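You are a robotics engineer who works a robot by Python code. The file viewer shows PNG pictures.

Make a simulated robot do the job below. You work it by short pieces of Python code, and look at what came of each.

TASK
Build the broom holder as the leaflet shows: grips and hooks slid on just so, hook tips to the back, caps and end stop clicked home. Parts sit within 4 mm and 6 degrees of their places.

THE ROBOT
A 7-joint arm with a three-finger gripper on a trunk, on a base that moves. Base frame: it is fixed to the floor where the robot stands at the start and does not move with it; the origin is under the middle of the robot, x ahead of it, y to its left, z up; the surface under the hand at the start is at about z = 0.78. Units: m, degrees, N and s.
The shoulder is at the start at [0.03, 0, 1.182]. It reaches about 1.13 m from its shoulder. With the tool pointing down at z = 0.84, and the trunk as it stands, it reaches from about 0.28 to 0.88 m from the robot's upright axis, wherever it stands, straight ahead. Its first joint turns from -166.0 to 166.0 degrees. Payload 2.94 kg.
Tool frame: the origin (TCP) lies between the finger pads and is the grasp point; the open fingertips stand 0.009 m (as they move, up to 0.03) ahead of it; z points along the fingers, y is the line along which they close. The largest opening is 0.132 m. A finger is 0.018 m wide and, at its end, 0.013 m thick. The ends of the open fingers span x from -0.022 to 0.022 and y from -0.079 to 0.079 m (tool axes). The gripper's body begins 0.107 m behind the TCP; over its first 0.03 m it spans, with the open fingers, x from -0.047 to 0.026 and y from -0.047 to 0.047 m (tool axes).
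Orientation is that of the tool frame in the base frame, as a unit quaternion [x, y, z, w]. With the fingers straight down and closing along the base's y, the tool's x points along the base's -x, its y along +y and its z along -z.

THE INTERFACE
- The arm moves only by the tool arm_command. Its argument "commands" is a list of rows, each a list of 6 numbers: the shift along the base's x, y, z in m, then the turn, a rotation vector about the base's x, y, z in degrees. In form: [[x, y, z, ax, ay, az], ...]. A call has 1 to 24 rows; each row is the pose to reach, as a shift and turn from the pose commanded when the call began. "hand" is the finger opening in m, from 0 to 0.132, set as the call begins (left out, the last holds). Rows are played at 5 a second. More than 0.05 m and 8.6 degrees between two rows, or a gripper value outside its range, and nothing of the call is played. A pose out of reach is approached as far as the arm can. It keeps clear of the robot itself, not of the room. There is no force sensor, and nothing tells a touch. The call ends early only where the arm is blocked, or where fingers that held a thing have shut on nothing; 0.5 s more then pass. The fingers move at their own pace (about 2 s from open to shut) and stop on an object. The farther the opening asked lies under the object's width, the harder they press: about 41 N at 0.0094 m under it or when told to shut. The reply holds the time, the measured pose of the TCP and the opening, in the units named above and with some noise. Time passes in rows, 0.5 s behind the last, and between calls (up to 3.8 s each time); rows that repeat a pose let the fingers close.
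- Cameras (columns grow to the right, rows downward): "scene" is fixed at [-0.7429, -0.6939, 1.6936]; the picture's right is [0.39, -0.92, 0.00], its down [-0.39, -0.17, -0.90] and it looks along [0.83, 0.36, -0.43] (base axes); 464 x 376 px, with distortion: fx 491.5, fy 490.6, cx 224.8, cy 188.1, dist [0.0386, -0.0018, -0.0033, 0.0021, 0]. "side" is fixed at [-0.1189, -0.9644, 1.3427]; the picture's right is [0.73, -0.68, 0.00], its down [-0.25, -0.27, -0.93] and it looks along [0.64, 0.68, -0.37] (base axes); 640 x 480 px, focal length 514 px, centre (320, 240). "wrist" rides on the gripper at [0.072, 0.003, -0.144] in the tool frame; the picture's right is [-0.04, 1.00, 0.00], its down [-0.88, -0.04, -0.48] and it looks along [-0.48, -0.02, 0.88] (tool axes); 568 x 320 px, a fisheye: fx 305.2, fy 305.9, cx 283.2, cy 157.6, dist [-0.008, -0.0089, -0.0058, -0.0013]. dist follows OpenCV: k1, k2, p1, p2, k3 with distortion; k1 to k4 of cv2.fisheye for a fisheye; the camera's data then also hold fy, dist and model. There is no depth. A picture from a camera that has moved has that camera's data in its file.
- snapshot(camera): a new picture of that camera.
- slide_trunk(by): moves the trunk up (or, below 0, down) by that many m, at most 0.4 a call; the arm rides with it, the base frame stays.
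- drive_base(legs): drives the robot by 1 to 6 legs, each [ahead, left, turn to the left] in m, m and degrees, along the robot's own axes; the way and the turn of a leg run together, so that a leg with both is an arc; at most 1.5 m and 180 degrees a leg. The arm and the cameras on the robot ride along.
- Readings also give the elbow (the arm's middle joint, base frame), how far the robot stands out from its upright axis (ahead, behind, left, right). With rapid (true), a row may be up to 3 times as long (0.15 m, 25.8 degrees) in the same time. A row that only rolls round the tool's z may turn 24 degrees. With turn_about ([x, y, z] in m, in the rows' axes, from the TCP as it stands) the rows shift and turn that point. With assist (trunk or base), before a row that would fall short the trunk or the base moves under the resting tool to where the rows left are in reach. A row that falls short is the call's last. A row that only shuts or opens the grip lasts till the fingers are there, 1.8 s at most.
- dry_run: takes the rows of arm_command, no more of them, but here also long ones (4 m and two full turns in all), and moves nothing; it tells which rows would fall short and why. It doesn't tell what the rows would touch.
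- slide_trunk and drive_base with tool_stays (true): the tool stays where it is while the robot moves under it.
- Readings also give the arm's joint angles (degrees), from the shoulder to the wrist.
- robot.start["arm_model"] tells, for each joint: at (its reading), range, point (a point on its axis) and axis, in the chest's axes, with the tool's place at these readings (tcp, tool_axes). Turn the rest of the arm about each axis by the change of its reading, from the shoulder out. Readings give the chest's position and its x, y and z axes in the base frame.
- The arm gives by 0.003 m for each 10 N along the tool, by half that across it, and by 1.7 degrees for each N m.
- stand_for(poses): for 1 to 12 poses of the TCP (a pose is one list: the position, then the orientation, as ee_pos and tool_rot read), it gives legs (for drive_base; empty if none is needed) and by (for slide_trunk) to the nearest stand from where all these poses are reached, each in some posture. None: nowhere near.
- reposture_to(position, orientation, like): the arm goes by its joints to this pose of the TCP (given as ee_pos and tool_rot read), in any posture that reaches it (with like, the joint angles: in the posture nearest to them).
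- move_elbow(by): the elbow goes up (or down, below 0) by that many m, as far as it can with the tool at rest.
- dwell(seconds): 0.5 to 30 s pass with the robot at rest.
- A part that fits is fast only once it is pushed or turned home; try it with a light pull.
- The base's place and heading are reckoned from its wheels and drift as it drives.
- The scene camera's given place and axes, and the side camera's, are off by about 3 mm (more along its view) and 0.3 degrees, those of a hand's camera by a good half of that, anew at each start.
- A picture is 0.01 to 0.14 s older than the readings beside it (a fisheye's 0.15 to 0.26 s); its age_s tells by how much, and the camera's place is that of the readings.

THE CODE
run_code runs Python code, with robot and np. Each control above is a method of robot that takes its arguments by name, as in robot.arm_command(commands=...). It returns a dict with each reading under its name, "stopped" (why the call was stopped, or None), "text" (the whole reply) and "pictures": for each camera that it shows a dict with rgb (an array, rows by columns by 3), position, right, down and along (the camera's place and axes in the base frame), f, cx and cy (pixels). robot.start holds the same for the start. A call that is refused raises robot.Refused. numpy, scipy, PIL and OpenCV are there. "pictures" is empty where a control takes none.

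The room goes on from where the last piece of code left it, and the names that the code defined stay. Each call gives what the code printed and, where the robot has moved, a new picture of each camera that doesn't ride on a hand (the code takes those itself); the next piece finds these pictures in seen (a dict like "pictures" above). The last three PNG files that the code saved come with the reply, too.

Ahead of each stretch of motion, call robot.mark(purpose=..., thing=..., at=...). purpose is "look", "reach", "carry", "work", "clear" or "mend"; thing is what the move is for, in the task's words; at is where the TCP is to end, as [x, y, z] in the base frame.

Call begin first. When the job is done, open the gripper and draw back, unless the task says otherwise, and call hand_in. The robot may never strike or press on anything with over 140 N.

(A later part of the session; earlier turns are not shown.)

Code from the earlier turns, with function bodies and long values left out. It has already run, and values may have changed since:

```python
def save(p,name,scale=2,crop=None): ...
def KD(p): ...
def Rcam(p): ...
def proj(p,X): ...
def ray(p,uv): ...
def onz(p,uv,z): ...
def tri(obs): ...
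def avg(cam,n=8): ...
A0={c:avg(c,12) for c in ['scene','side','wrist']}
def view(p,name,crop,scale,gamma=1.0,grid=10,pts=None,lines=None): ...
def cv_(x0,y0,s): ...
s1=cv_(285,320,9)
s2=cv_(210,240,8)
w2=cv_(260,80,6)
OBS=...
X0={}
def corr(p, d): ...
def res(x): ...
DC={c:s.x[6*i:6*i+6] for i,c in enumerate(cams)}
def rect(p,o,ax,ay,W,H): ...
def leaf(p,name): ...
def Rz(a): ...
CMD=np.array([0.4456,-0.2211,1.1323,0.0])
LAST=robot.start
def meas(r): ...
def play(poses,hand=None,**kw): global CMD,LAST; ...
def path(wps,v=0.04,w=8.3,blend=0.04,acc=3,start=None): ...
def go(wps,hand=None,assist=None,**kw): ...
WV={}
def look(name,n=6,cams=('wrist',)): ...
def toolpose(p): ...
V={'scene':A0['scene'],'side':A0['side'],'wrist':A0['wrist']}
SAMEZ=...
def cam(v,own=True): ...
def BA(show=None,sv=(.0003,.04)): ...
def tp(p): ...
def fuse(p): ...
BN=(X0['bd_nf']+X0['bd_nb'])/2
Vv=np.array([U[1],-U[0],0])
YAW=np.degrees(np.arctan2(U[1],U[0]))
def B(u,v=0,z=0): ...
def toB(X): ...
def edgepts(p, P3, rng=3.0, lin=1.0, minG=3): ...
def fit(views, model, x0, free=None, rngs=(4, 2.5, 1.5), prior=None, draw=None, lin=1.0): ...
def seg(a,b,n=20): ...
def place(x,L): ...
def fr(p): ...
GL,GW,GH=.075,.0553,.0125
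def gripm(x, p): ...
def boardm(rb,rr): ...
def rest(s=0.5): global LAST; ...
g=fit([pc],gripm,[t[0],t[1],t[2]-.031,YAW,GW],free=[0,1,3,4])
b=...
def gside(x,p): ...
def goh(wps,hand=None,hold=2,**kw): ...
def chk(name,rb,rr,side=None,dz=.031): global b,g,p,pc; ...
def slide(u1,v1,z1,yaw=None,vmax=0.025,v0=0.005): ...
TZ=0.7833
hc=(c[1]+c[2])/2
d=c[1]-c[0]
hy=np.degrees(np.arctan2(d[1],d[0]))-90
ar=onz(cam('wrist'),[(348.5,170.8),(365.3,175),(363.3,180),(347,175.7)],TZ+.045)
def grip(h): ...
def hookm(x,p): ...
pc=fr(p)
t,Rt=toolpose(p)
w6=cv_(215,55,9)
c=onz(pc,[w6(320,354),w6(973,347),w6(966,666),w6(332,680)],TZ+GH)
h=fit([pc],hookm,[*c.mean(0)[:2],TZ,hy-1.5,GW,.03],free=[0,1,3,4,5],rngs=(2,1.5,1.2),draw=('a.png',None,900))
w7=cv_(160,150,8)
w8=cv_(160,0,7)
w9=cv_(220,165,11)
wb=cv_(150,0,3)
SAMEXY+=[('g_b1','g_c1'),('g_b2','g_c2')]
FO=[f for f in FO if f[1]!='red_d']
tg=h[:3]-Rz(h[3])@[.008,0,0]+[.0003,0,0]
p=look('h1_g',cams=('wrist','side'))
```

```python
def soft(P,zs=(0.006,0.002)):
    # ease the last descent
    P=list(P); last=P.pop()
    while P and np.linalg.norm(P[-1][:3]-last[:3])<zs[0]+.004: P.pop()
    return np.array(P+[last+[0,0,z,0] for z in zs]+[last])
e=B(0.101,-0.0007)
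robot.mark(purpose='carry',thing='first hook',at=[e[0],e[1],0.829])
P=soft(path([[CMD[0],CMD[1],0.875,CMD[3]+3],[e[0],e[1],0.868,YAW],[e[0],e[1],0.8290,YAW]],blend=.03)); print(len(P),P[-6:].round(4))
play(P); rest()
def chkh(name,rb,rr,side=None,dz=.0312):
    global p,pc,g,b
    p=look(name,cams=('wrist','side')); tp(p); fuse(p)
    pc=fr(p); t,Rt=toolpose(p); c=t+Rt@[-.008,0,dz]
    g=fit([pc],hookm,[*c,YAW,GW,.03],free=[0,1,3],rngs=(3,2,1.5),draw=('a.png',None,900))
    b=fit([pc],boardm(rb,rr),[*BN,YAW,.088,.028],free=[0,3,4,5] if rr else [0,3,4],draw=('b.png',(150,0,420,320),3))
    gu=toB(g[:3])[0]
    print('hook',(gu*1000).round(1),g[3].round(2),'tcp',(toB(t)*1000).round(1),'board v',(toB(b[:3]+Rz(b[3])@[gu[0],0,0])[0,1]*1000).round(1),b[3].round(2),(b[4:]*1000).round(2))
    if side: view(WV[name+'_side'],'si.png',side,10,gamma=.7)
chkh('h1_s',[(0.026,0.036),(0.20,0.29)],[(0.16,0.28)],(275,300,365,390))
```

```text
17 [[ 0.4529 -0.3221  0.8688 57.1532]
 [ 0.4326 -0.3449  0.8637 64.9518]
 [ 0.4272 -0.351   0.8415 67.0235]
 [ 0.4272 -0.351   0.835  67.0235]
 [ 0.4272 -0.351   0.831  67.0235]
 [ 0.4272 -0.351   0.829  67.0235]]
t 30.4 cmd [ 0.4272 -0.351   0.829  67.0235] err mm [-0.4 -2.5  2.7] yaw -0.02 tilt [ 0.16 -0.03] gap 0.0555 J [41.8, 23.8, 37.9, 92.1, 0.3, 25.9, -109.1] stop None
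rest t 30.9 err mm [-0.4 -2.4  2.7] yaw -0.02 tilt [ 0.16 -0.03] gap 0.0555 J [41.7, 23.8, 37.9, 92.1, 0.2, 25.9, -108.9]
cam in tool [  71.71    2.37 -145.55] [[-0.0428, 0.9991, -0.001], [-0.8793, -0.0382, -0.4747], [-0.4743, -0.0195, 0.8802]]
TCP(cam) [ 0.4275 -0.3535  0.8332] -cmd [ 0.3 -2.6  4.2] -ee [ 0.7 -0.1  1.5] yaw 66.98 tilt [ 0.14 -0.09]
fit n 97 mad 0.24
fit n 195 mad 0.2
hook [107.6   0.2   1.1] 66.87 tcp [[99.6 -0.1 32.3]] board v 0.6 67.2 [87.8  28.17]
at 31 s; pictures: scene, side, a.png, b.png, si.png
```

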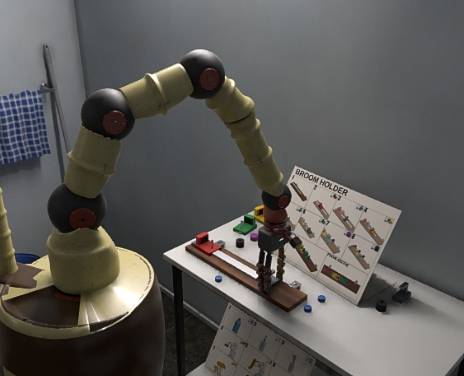

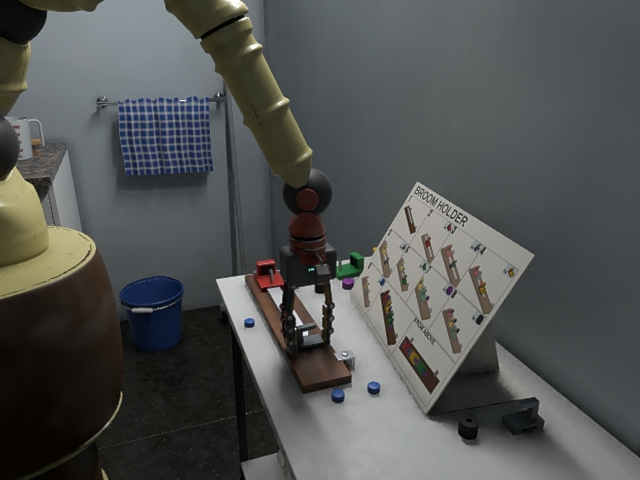

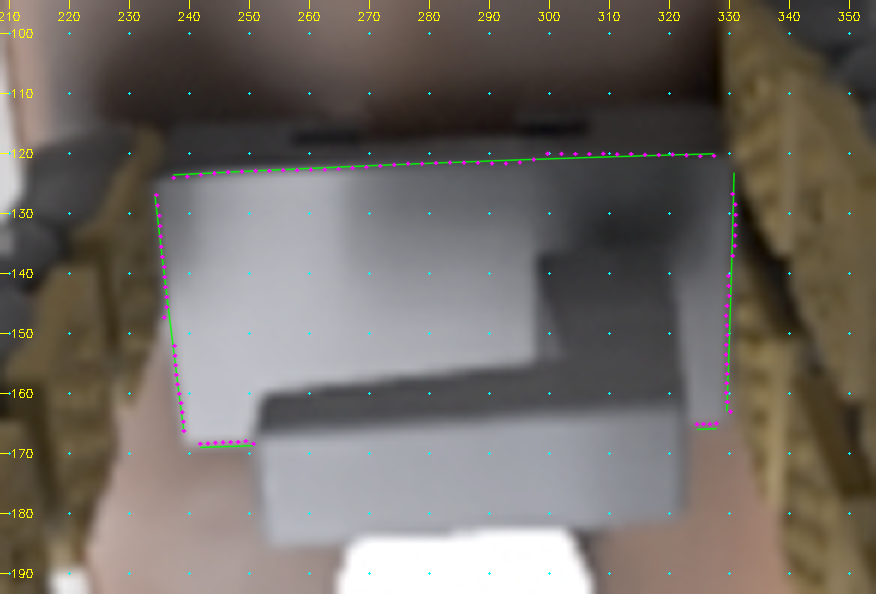

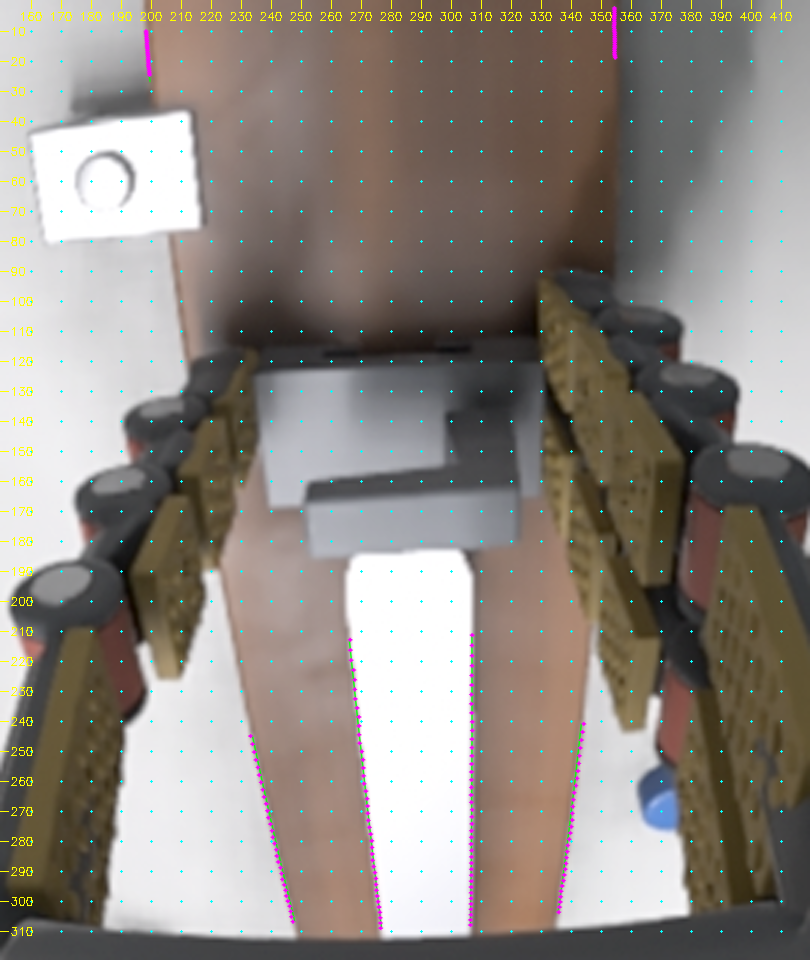

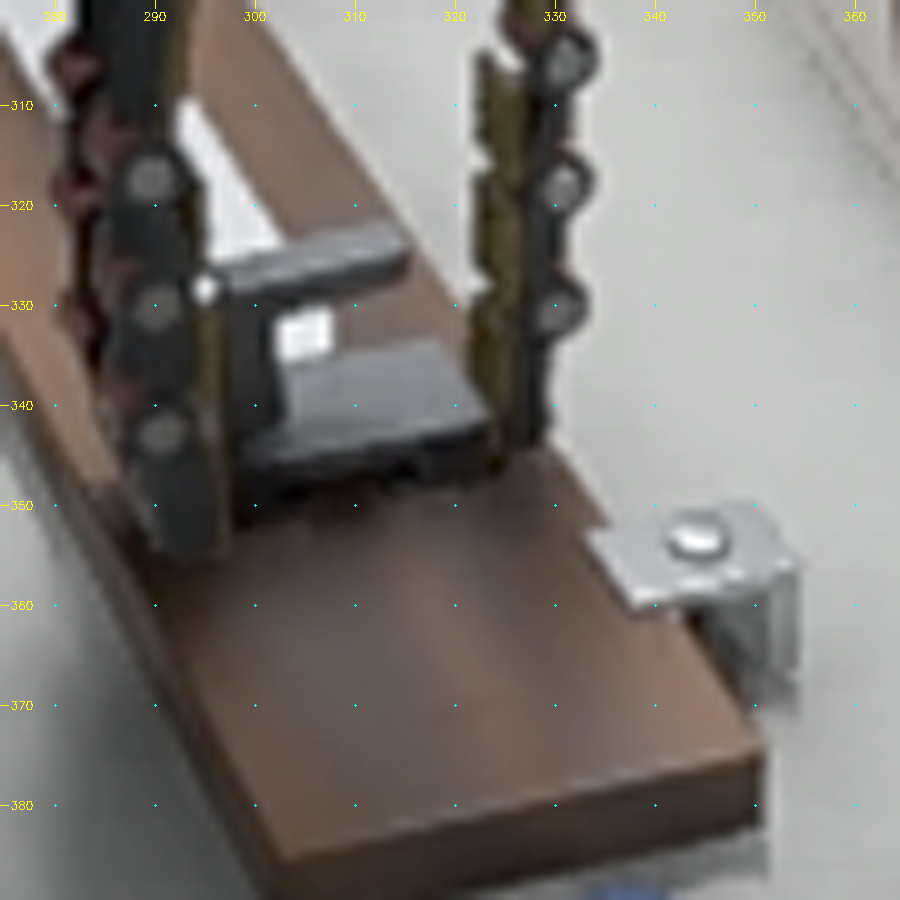

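```python
f=B(0.327); robot.mark(purpose='work',thing='first hook, slid along the rail',at=[f[0],f[1],0.83])
def enter(u,v,z):
    r=go([*B(u,v)[:2],z,CMD[3]],v=0.006,acc=1)
    lag=u-toB(r['ee_pos'])[0,0]; print('lag',lag); return lag<0.0032
if enter(0.118,-0.0003,0.8288):
    slide(0.3270,-0.0002,0.8300); rest()
    chkh('h1_f',[(0.255,0.29)],[(0.258,0.30)],(225,225,325,325))
```

```text
t 32.0 cmd [ 0.4342 -0.3355  0.8288 67.0235] err mm [ 1.  -3.3  3.9] yaw -0.12 tilt [ 0.13 -0.19] gap 0.0555 J [39.9, 23.4, 38.1, 92.6, 0.1, 25.4, -107.0] stop None
lag 0.0026585646839765026
t 35.1 cmd [ 0.5159 -0.1431  0.83   67.0235] err mm [-1.6 -2.5  3.6] yaw -0.02 tilt [ 0.06 -0.1 ] gap 0.0555 J [16.6, 21.0, 39.5, 95.5, -0.3, 23.7, -83.3] stop None
rest t 35.6 err mm [-1.5 -2.5  3.6] yaw -0.02 tilt [ 0.06 -0.1 ] gap 0.0555 J [16.6, 21.1, 39.5, 95.4, -0.3, 23.7, -83.3]
cam in tool [  72.08    1.82 -142.12] [[-0.042, 0.9991, -0.0007], [-0.8789, -0.0373, -0.4756], [-0.4752, -0.0194, 0.8796]]
TCP(cam) [ 0.5155 -0.1462  0.8317] -cmd [-0.4 -3.   1.7] -ee [ 1.1 -0.6 -1.9] yaw 67.02 tilt [ 0.08 -0.11]
fit n 83 mad 0.31
fit n 140 mad 0.11
hook [3.331e+02 2.000e-01 1.700e+00] 67.05 tcp [[325.2   0.   32.9]] board v 0.9 66.98 [88.84 28.01]
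at 36 s; pictures: scene, side, a.png, b.png, si.png
```

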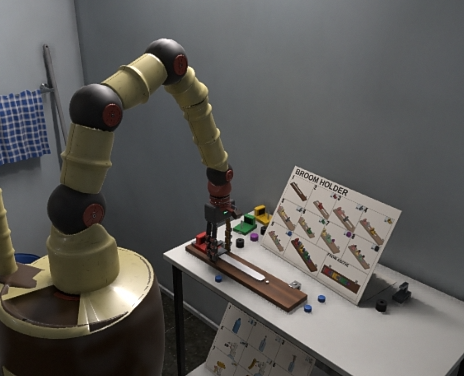

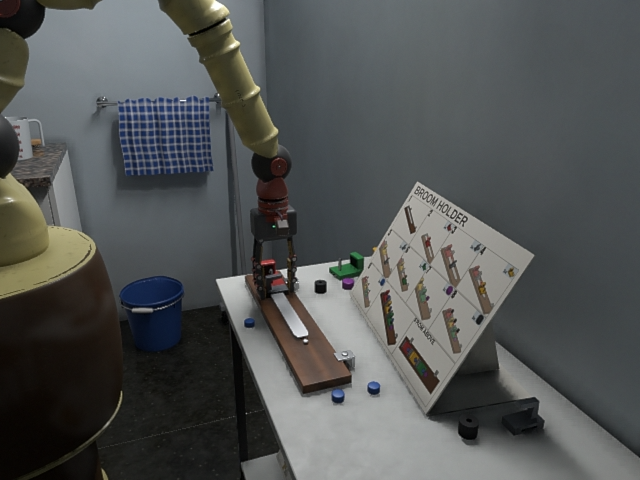

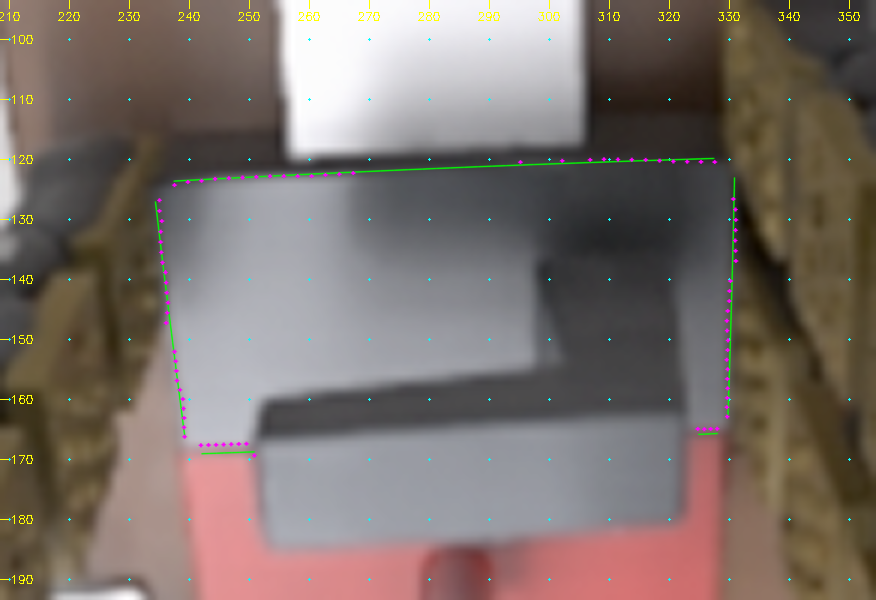

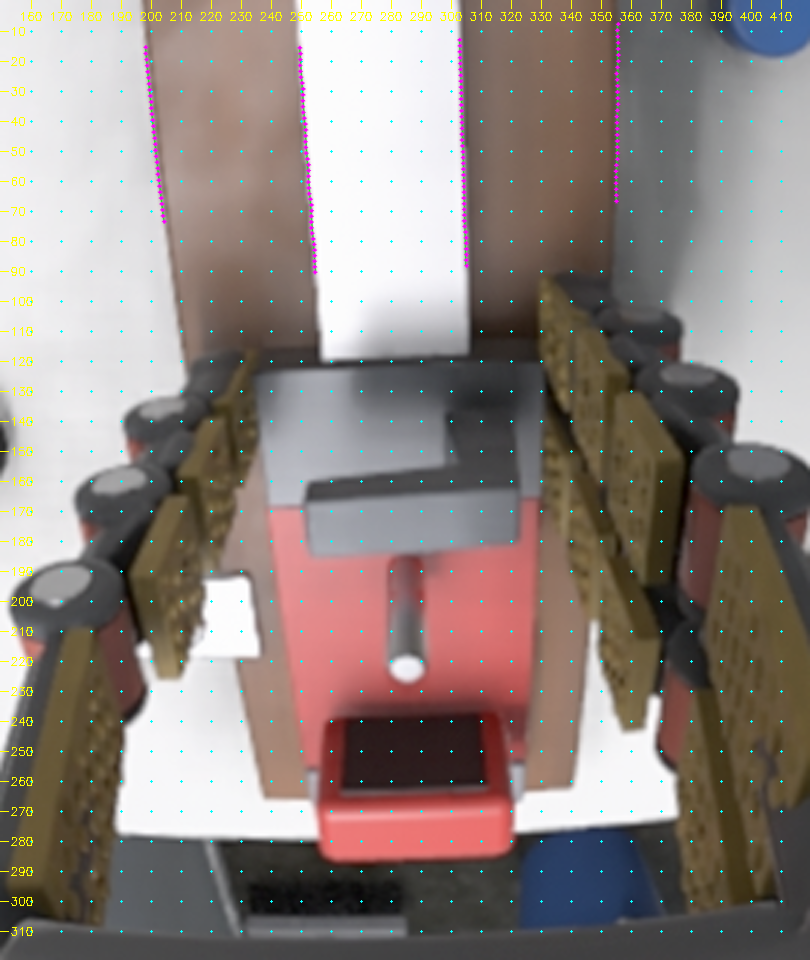

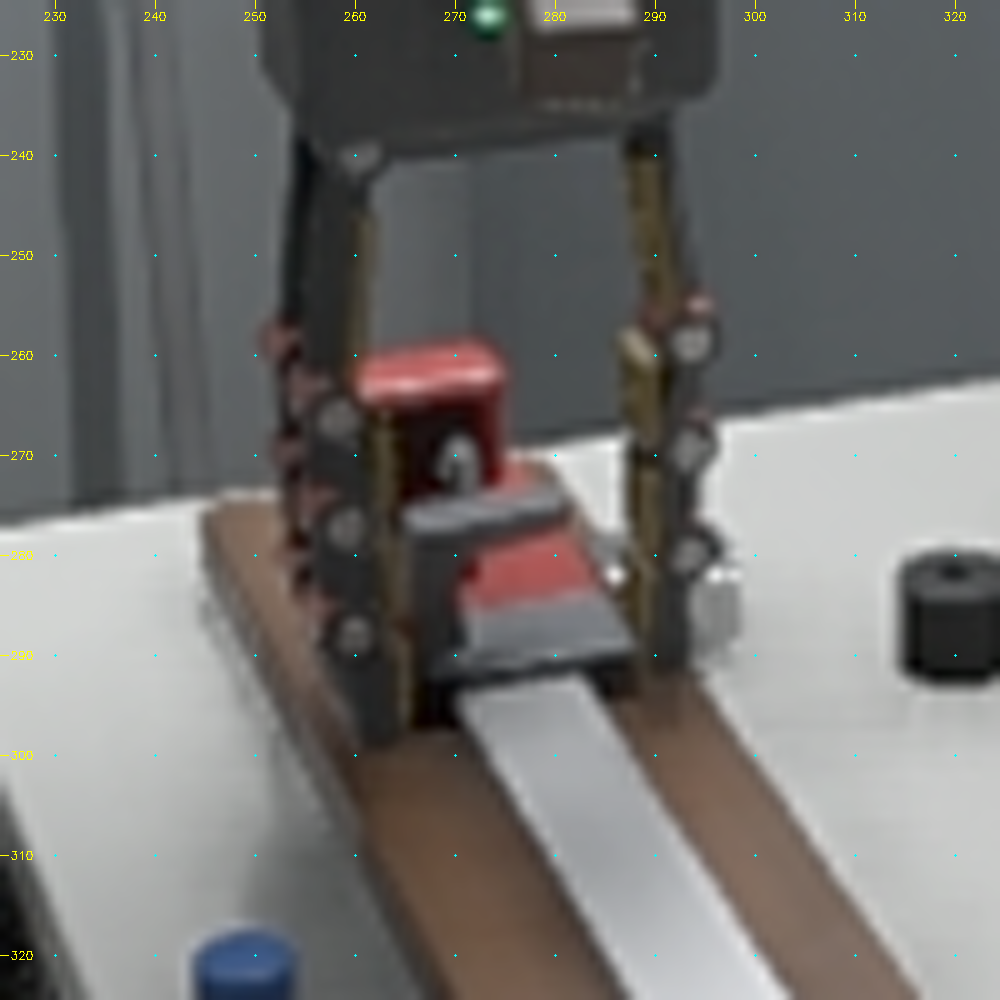

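```python
for k in ['lf_tl','lf_tr','lf_bl','lf_br']:
    X0[k],f=tri([(cam(v),uv) for v,uv in OBS[k].items()]); print(k,X0[k].round(4),f.round(1))
LA=(X0['lf_bl']-X0['lf_br'])*[1,1,0]; LA/=np.linalg.norm(LA); LN=np.array([LA[1],-LA[0],0])
def toL(X): return np.atleast_2d(X)@np.array([LA,LN,[0,0,1]]).T
print(LA,toL([X0[k] for k in ['lf_tl','lf_tr','lf_bl','lf_br']]))
yc=(X0['y_c2']+X0['y_c3'])/2; print('yellow',yc,toL(yc))
print('table back edge',toL(onz(cam('h1_h'),[(180,291.5),(340,295.5)],TZ)))
# wall corner
a=ray(cam('side'),(271,200))[0]; b_=ray(cam('scene'),(91,150))[0]
s_=np.linalg.solve(np.c_[a[:2],-b_[:2]],(cam('scene')['position']-cam('side')['position'])[:2]); print('wall corner',toL(cam('side')['position']+a*s_[0]))
# camera box
t0,Rt0=toolpose(V['wrist']); S=cam('side'); d=ray(S,[(214,70),(222,82),(227,60),(237,72)]); X=S['position']+d*((t0[1]-S['position'][1])/d[:,1])[:,None]; print((X-t0)@Rt0)
view(A0['side'],'si.png',(200,20,320,180),7,gamma=.6)
view(A0['scene'],'sc.png',(0,0,464,376),2.5,gamma=.7,grid=20)
tg=yc+Rz(60.3)@[.01,0,0]
print(robot.dry_run(commands=[[0,0,.065,0,0,0],[tg[0]-CMD[0],tg[1]-CMD[1],.05,0,0,-7],[tg[0]-CMD[0],tg[1]-CMD[1],-.018,0,0,-7]])['text'])
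```

```text
lf_tl [ 0.7908 -0.3084  1.0477] [ 0.  -0.  -0.   0.1]
lf_tr [ 0.5854 -0.6748  1.0459] [ 0.1 -0.2 -0.1  0.4]
lf_bl [ 0.6555 -0.2364  0.7871] [-0.5  0.2 -0.2  0.3 -0.3  0.5]
lf_br [ 0.4541 -0.6017  0.7865] [ 0.3 -0.2  0.  -0.   0.2 -0.4]
[0.48281114 0.8757245  0.        ] [[ 0.11174677  0.84138093  1.04768088]
 [-0.30826122  0.83843664  1.04589431]
 [ 0.10947869  0.68818539  0.78707591]
 [-0.30771506  0.68818539  0.78650718]]
yellow [ 0.83673436 -0.19038351  0.7951943 ] [[0.23726117 0.82466806 0.7951943 ]]
table back edge [[0.11419175 0.88693527 0.7833    ]
 [0.32341838 0.86518581 0.7833    ]]
wall corner [[1.6669386  0.75194487 0.54309555]]
[[ 0.09952979 -0.00022211 -0.15984258]
 [ 0.08605851 -0.00019424 -0.14084134]
 [ 0.07396309 -0.00021112 -0.17424846]
 [ 0.05587457 -0.00017899 -0.15511163]]
every row is in reach
at 36 s; pictures: scene, side, si.png, sc.png
```

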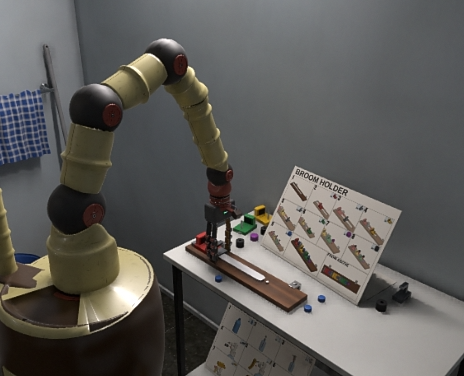

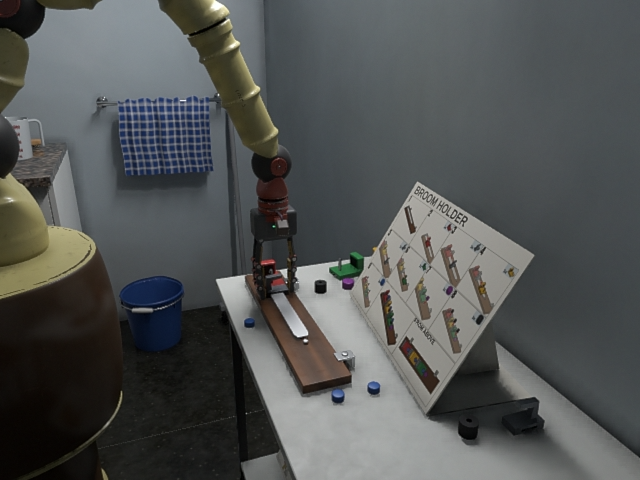

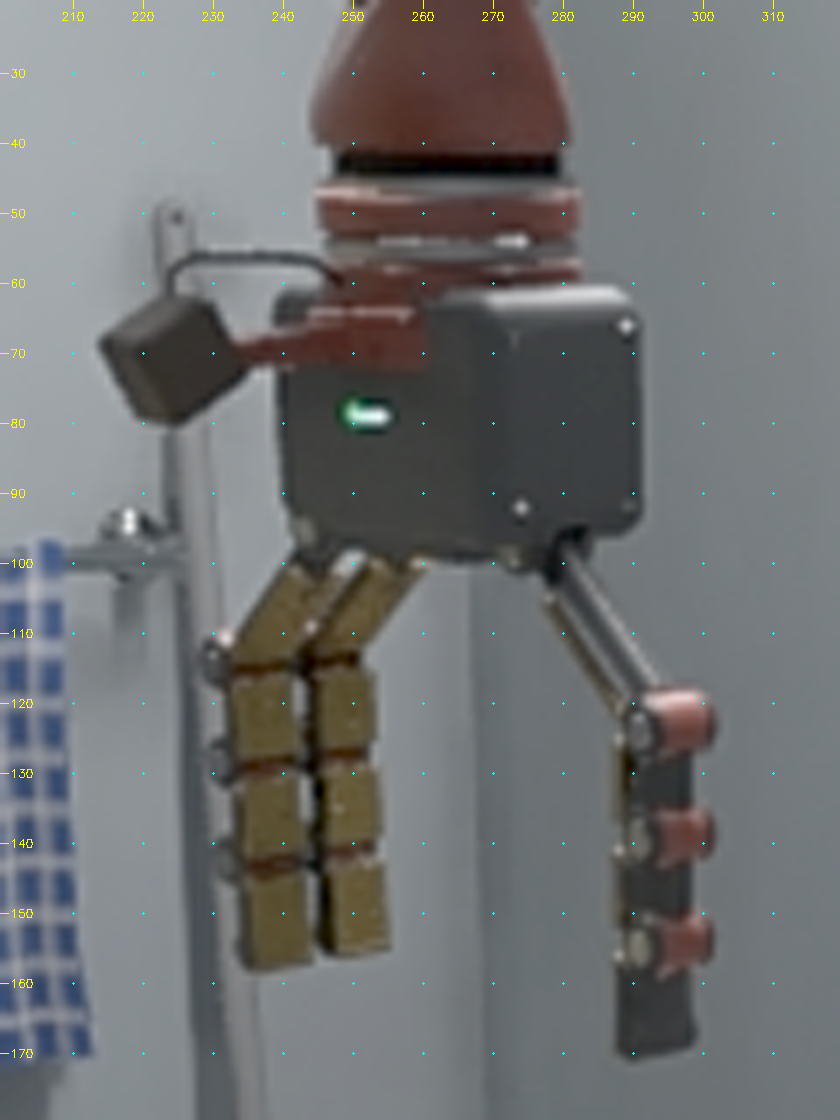

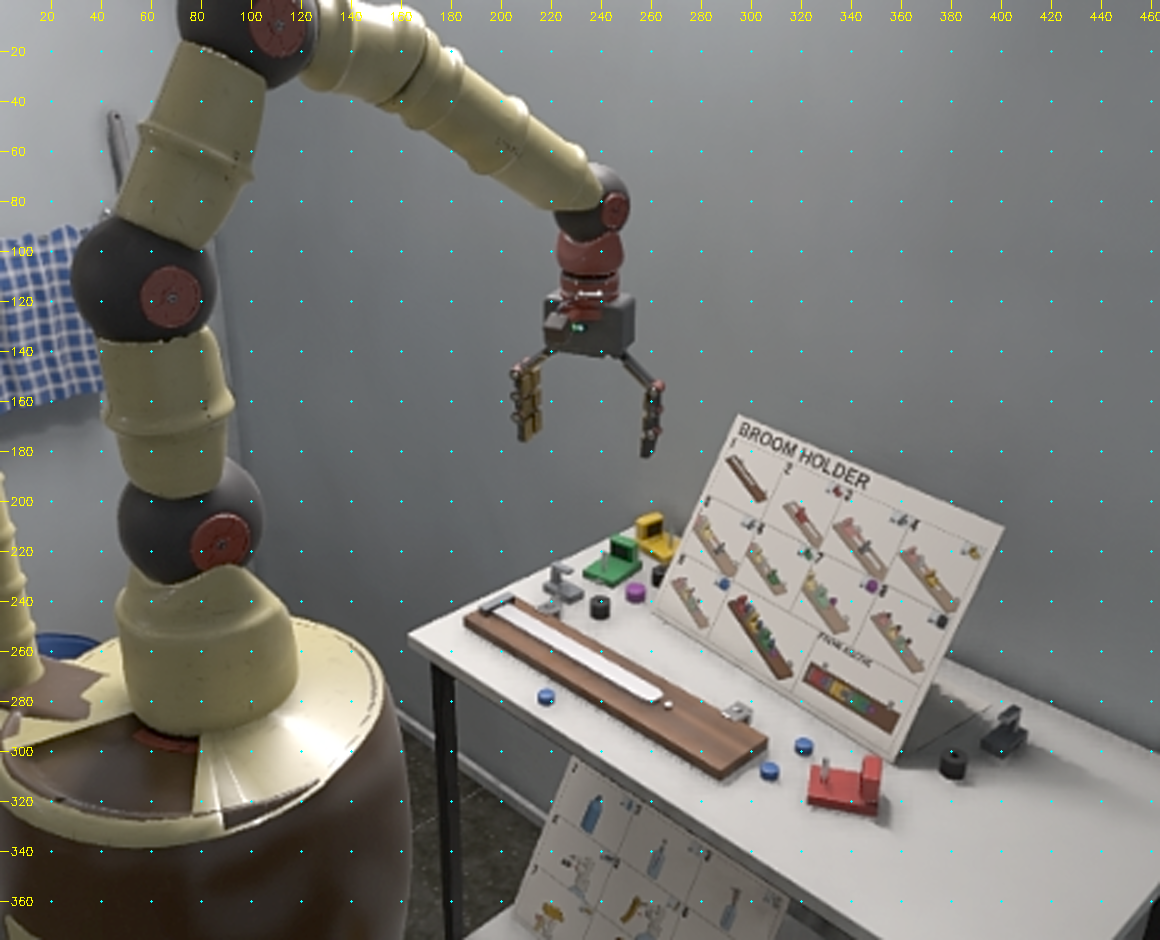

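```python
print(toB(onz(cam('scene'),[(400/2.5,722/2.5),(528/2.5,828/2.5)],0)), toB(onz(cam('h1_h'),[(180,291.5),(340,295.5)],TZ)), toB(yc))
view(A0['scene'],'sc.png',(150,270,230,345),10,gamma=.7);
view(cam('scene'),'a.png',(150,270,230,345),10,gamma=.7,lines=[(B(.3,v)*[1,1,0],B(2,v)*[1,1,0]) for v in (.36,.40)]);
```

```text
[[ 1.20463824  0.3690577  -0.79885957]
 [ 0.74931172  0.34168231 -0.79885957]] [[ 0.27991166  0.36294145 -0.01555957]
 [ 0.49026564  0.36278735 -0.01555957]] [[ 0.40872347  0.31363829 -0.00366527]]
at 36 s; pictures: sc.png, a.png
```

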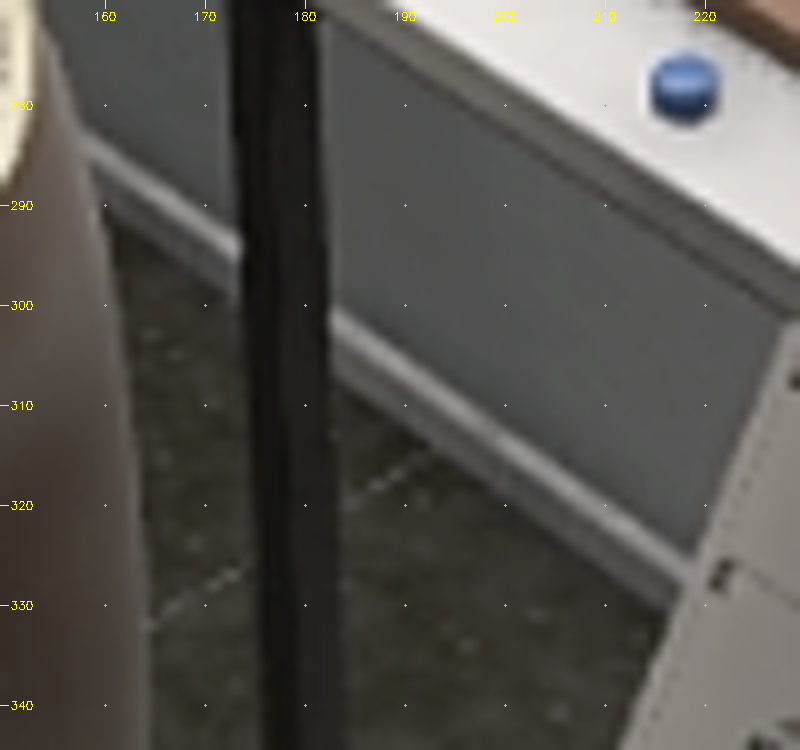

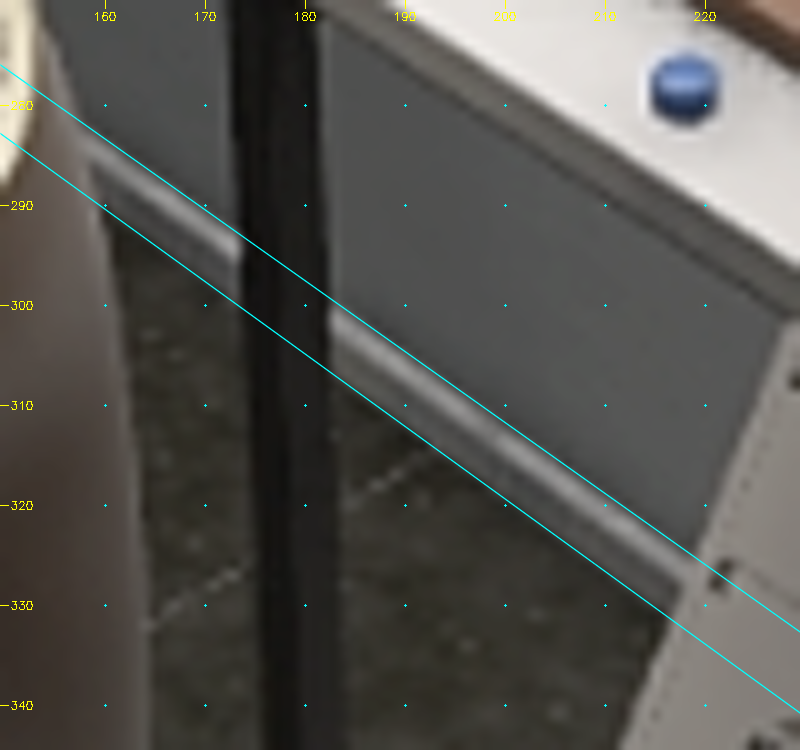

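```python
robot.mark(purpose='clear',thing='first hook',at=[CMD[0],CMD[1],0.885])
grip(0.068)
robot.mark(purpose='reach',thing='yellow grip',at=[tg[0],tg[1],0.814])
hv=tg-Vv*.004
goh([[CMD[0],CMD[1],0.895,YAW],[hv[0],hv[1],0.872,60.4]],blend=.025,acc=4)
p=look('y_h',cams=('wrist','side')); tp(p); fuse(p); pc=fr(p); t,Rt=toolpose(p)
TZ=0.7828
g=fit([pc],gripm,[*yc[:2],TZ,60.3,GW],free=[0,1,3,4],draw=('a.png',None,900)); print(g,(g[:3]-t)@Rt)
view(p,'w.png',(0,0,568,320),2.5,grid=20); print(LAST['text'])
```

```text
t 37.1 cmd [ 0.5159 -0.1431  0.83   67.0235] err mm [-1.8  0.4  1.2] yaw -0.02 tilt [0. 0.] gap 0.068 J [16.5, 21.1, 39.6, 95.5, -0.2, 23.6, -83.3] stop None
t 40.9 cmd [ 0.838  -0.1801  0.872  60.4   ] err mm [0.2 0.4 2. ] yaw 0.27 tilt [-0.21  0.14] gap 0.068 J [12.6, 65.5, 10.6, 39.3, 0.2, 64.4, -73.3] stop None
rest t 41.4 err mm [0.3 0.4 1.8] yaw 0.27 tilt [-0.31  0.08] gap 0.068 J [12.6, 65.6, 10.5, 39.3, 0.2, 64.4, -73.3]
cam in tool [  72.34    2.81 -143.28] [[-0.0443, 0.999, -0.0005], [-0.8778, -0.0392, -0.4775], [-0.477, -0.0207, 0.8786]]
TCP(cam) [ 0.8386 -0.18    0.8732] -cmd [0.6 0.2 1.2] -ee [ 0.3 -0.3 -0.6] yaw 60.56 tilt [-0.22  0.17]
fit n 99 mad 0.15
[ 8.38192044e-01 -1.89392644e-01  7.82800000e-01  5.98681357e+01
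  5.60531339e-02] [ 0.00816901 -0.00487953  0.09025849]
time_s: 41.4
ee_pos: [0.8383, -0.1797, 0.8738]
tool_rot: [-0.505, 0.863, 0.002, -0.002]
finger_gap: 0.068
joint angles: [12.6, 65.6, 10.5, 39.3, 0.2, 64.4, -73.3]
elbow: [0.4514, -0.0939, 1.2878]
trunk travel left (down, up): [-0.246, 0.294]
robot x, y, heading: [0.0007, 0.003, -0.0]
stands out: [0.894, 0.27, 0.27, 0.27]
chest position: [0.007, -0.0013, 1.1813]
chest axes: [[1.0, 0.0, -0.0072], [0.0, 1.0, 0.0006], [0.0072, -0.0006, 1.0]]
at 41 s; pictures: scene, side, a.png, w.png
```

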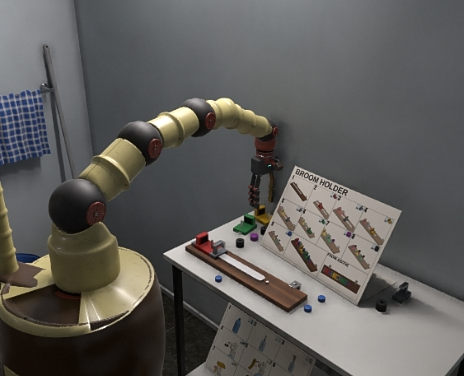

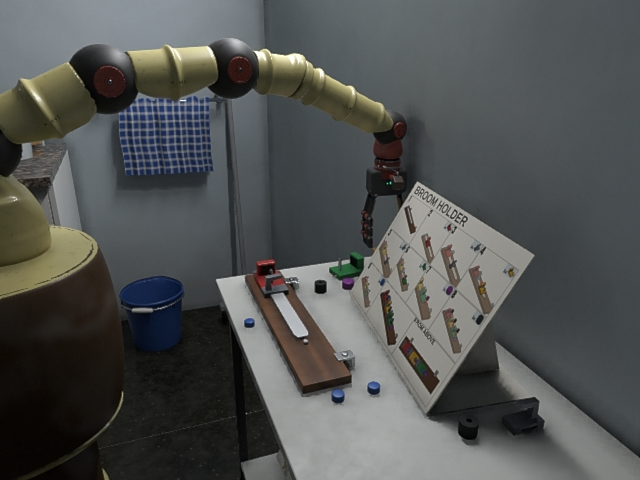

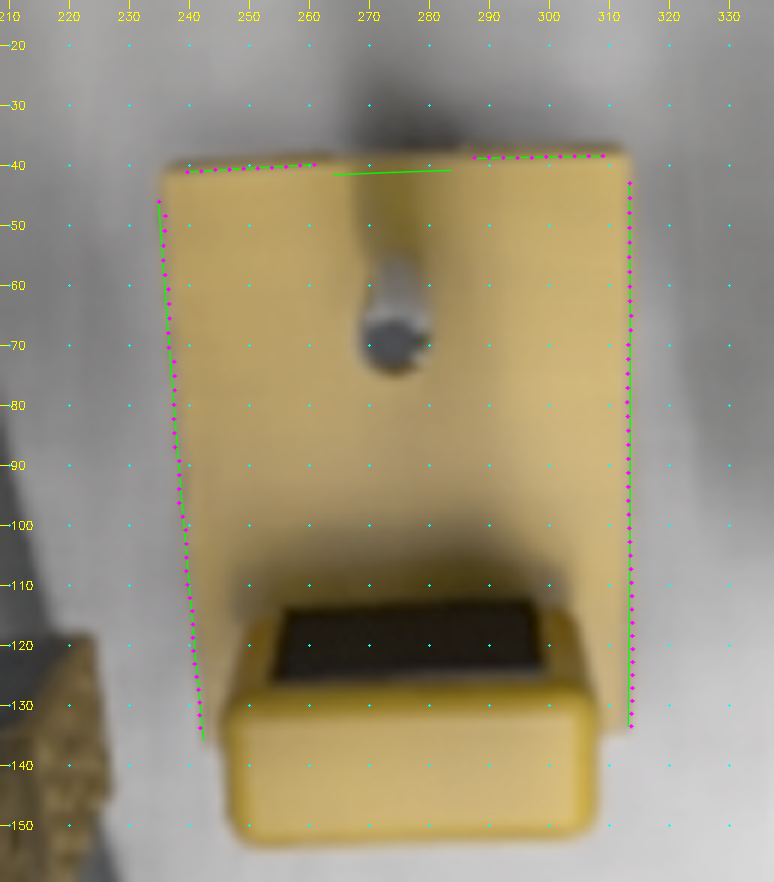

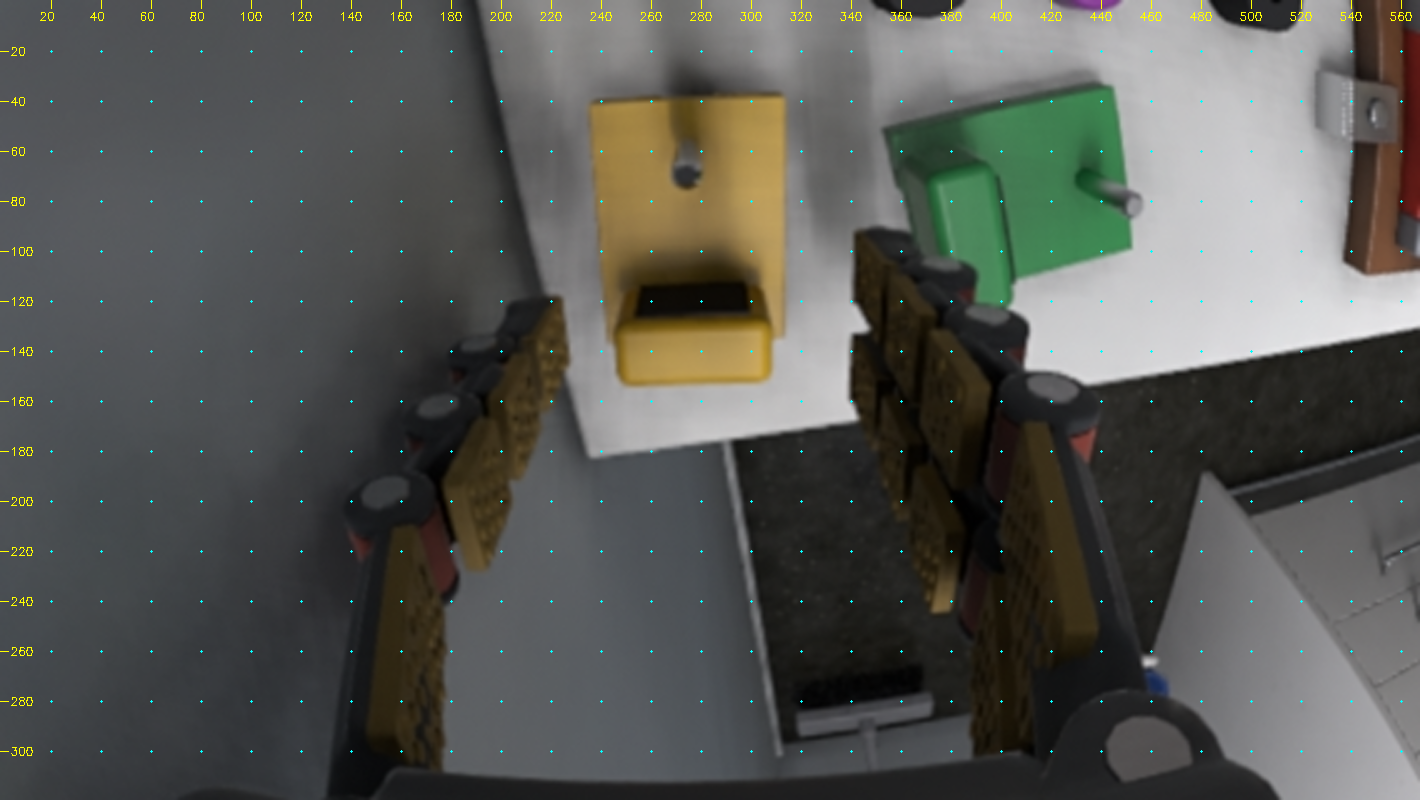

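```python
tg=g[:3]+Rz(g[3])@[.008,0,0]-[.0003,.0002,0]
go([[tg[0],tg[1],0.84,g[3]-.1],[tg[0],tg[1],0.8140,g[3]-.1]],v=.018)
grip(0.046); rest()
def gripm(x,p):
    w=x[4]/2;l=GL/2
    return place(x,[seg([-l+.002,w,GH],[l-.002,w,GH],40),seg([-l+.002,-w,GH],[l-.002,-w,GH],40),seg([-l,-w+.002,GH],[-l,w-.002,GH],30),seg([l,-w+.001,GH],[l,-w+.003,GH],4),seg([l,w-.001,GH],[l,w-.003,GH],4)])
p=look('y_g'); tp(p); fuse(p); pc=fr(p); t,Rt=toolpose(p)
g=fit([pc],gripm,[*(t+Rt@[.009,0,.031]),g[3],GW],free=[0,1,3,4],rngs=(2.5,2,1.5),draw=('a.png',None,900)); print(g,(g[:3]-t)@Rt)
view(p,'w.png',(170,30,410,270),4,gamma=.8);
```

```text
t 43.0 cmd [ 0.8419 -0.1827  0.814  59.7681] err mm [-0.  -0.3  0.8] yaw -0.02 tilt [0.04 0.16] gap 0.068 J [12.9, 71.3, 10.3, 36.0, 0.3, 62.0, -72.8] stop None
t 44.1 cmd [ 0.8419 -0.1827  0.814  59.7681] err mm [ 0.2 -0.7  0.4] yaw -0.02 tilt [-0.01  0.26] gap 0.0557 J [12.9, 71.6, 10.1, 35.7, 0.3, 62.2, -72.8] stop None
rest t 44.6 err mm [ 0.2 -0.7  0.4] yaw -0.02 tilt [-0.01  0.26] gap 0.0557 J [12.9, 71.6, 10.1, 35.7, 0.3, 62.2, -72.8]
cam in tool [  73.11    0.58 -144.67] [[-0.0441, 0.999, 0.0012], [-0.8788, -0.0383, -0.4756], [-0.4751, -0.022, 0.8796]]
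TCP(cam) [ 0.844  -0.1858  0.8151] -cmd [ 2.1 -3.1  1.1] -ee [ 1.9 -2.4  0.7] yaw 59.65 tilt [0.09 0.18]
fit n 101 mad 0.17
[ 8.38716868e-01 -1.90887640e-01  7.83598659e-01  5.96720442e+01
  5.51884428e-02] [ 0.00812168 -0.00016247  0.03100303]
at 45 s; pictures: scene, side, a.png, w.png
```

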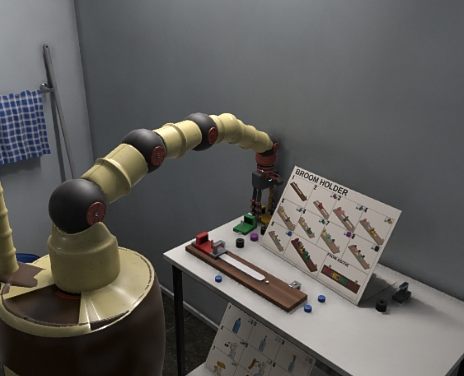

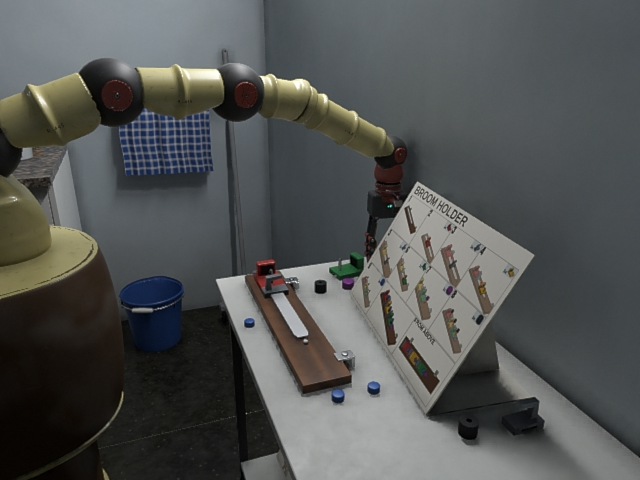

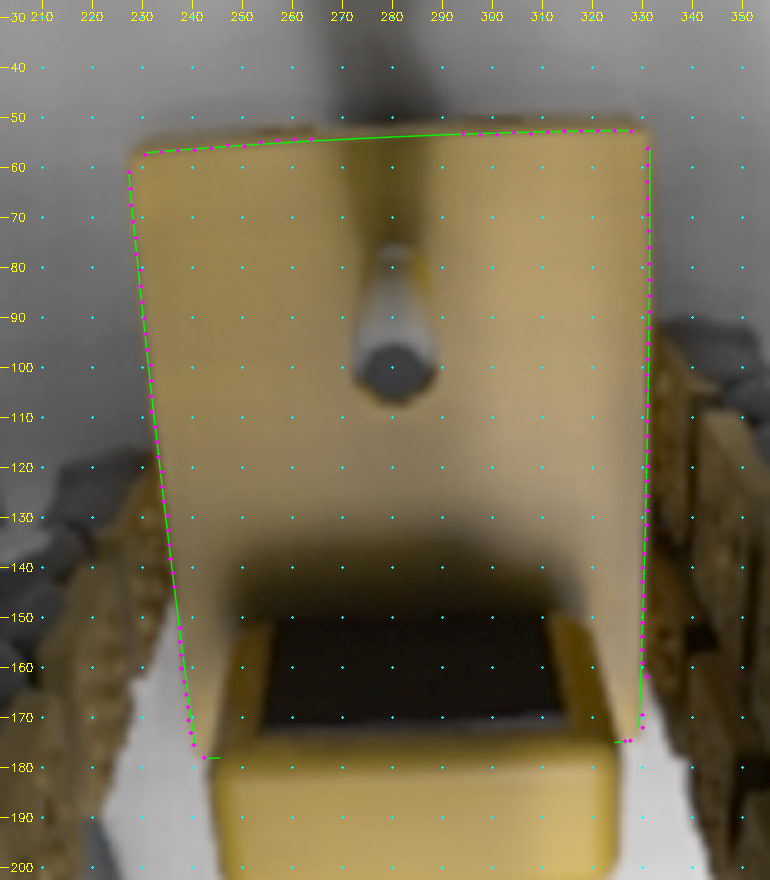

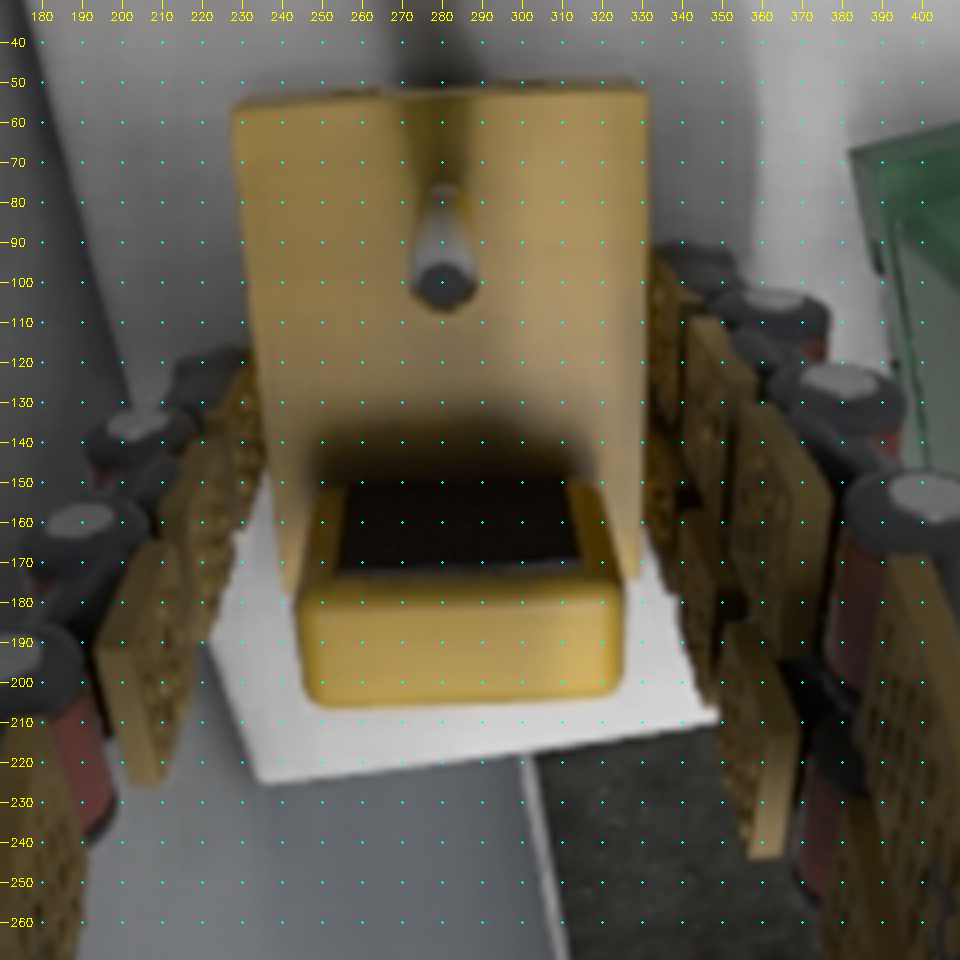

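```python
def L_(a,n): return a*LA+n*LN
def path(wps,v=0.04,w=8.3,blend=0.04,acc=3,start=None):
    W=np.vstack([CMD if start is None else start,np.array(wps,float)])
    bl=np.broadcast_to(blend,(max(len(W)-2,0),)); pts=[W[0]]
    for i in range(1,len(W)-1):
        a,b,c=W[i-1],W[i],W[i+1]
        la=max(np.linalg.norm((b-a)[:3]),1e-6); lc=max(np.linalg.norm((c-b)[:3]),1e-6)
        p0=b+(a-b)*min(.5,bl[i-1]/la); p2=b+(c-b)*min(.5,bl[i-1]/lc)
        pts+=list(np.linspace(pts[-1],p0,30)[1:])
        for t in np.linspace(0,1,30)[1:]: pts.append((1-t)**2*p0+2*t*(1-t)*b+t*t*p2)
    pts+=list(np.linspace(pts[-1],W[-1],30)[1:]); pts=np.array(pts)
    d=np.diff(pts,axis=0); c=np.maximum(np.linalg.norm(d[:,:3]*[1,1,1.4],axis=1)/v,np.abs(d[:,3])/w)+1e-9
    S=np.r_[0,np.cumsum(c)]; n=1
    while True:
        i=np.arange(n); sp=np.minimum(1,np.minimum(i+1,n-i)/acc)
        if sp.sum()>=S[-1]: break
        n+=1
    s=np.cumsum(sp)/sp.sum()*S[-1]
    return np.c_[[np.interp(s,S,pts[:,k]) for k in range(4)]].T
e=B(0.0965,-0.0004)
robot.mark(purpose='carry',thing='yellow grip',at=[e[0],e[1],0.829])
P=soft(path([[CMD[0]-.001,CMD[1]+.001,0.895,CMD[3]],[*L_(.235,.655)[:2],0.89,63],[e[0],e[1],0.87,YAW],[e[0],e[1],0.8290,YAW]],blend=[.025,.07,.03])); print(len(P))
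play(P); rest()
def chk(name,rb,rr,side=None,dx=0,dz=.031):
    global p,pc,g,b
    p=look(name,cams=('wrist','side')); tp(p); fuse(p)
    pc=fr(p); t,Rt=toolpose(p)
    g=fit([pc],gripm,[*(t+Rt@[dx,0,dz]),YAW,GW],free=[0,1,3,4],rngs=(2.5,2,1.5))
    b=fit([pc],boardm(rb,rr),[*BN,YAW,.088,.028],free=[0,3,4,5] if rr else [0,3,4],draw=('b.png',(150,0,420,320),3))
    gu=toB(g[:3])[0]
    print('grip',(gu*1000).round(1),g[3].round(2),(g[4]*1000).round(2),'tcp',(toB(t)*1000).round(1),'board v',(toB(b[:3]+Rz(b[3])@[gu[0],0,0])[0,1]*1000).round(1),b[3].round(2),(b[4:]*1000).round(2))
    if side: view(WV[name+'_side'],'si.png',side,10,gamma=.7)
np.set_printoptions(suppress=True)
chk('y_s',[(0.022,0.036),(0.20,0.29)],[(0.18,0.28)],(275,300,365,390),dx=.008)
```

```text
20
t 49.0 cmd [ 0.4257 -0.3553  0.829  67.0235] err mm [-1.2  0.1  4.3] yaw -0.18 tilt [0.03 0.16] gap 0.0557 J [42.2, 23.3, 38.8, 91.4, 0.4, 26.5, -109.4] stop None
rest t 49.5 err mm [-1.1  0.1  4.3] yaw -0.18 tilt [0.03 0.16] gap 0.0557 J [42.2, 23.4, 38.8, 91.3, 0.4, 26.5, -109.4]
cam in tool [  72.78    2.06 -144.7 ] [[-0.0411, 0.9992, -0.0003], [-0.8782, -0.0363, -0.477], [-0.4766, -0.0194, 0.8789]]
TCP(cam) [ 0.4253 -0.3561  0.8341] -cmd [-0.5 -0.8  5.1] -ee [ 0.7 -0.9  0.8] yaw 66.92 tilt [0.11 0.22]
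fit n 111 mad 0.19
fit n 182 mad 0.1
grip [87.9 -0.5  2. ] 66.89 55.35 tcp [[96.  -0.6 33. ]] board v 1.6 67.04 [88.9  28.25]
at 50 s; pictures: scene, side, b.png, si.png
```

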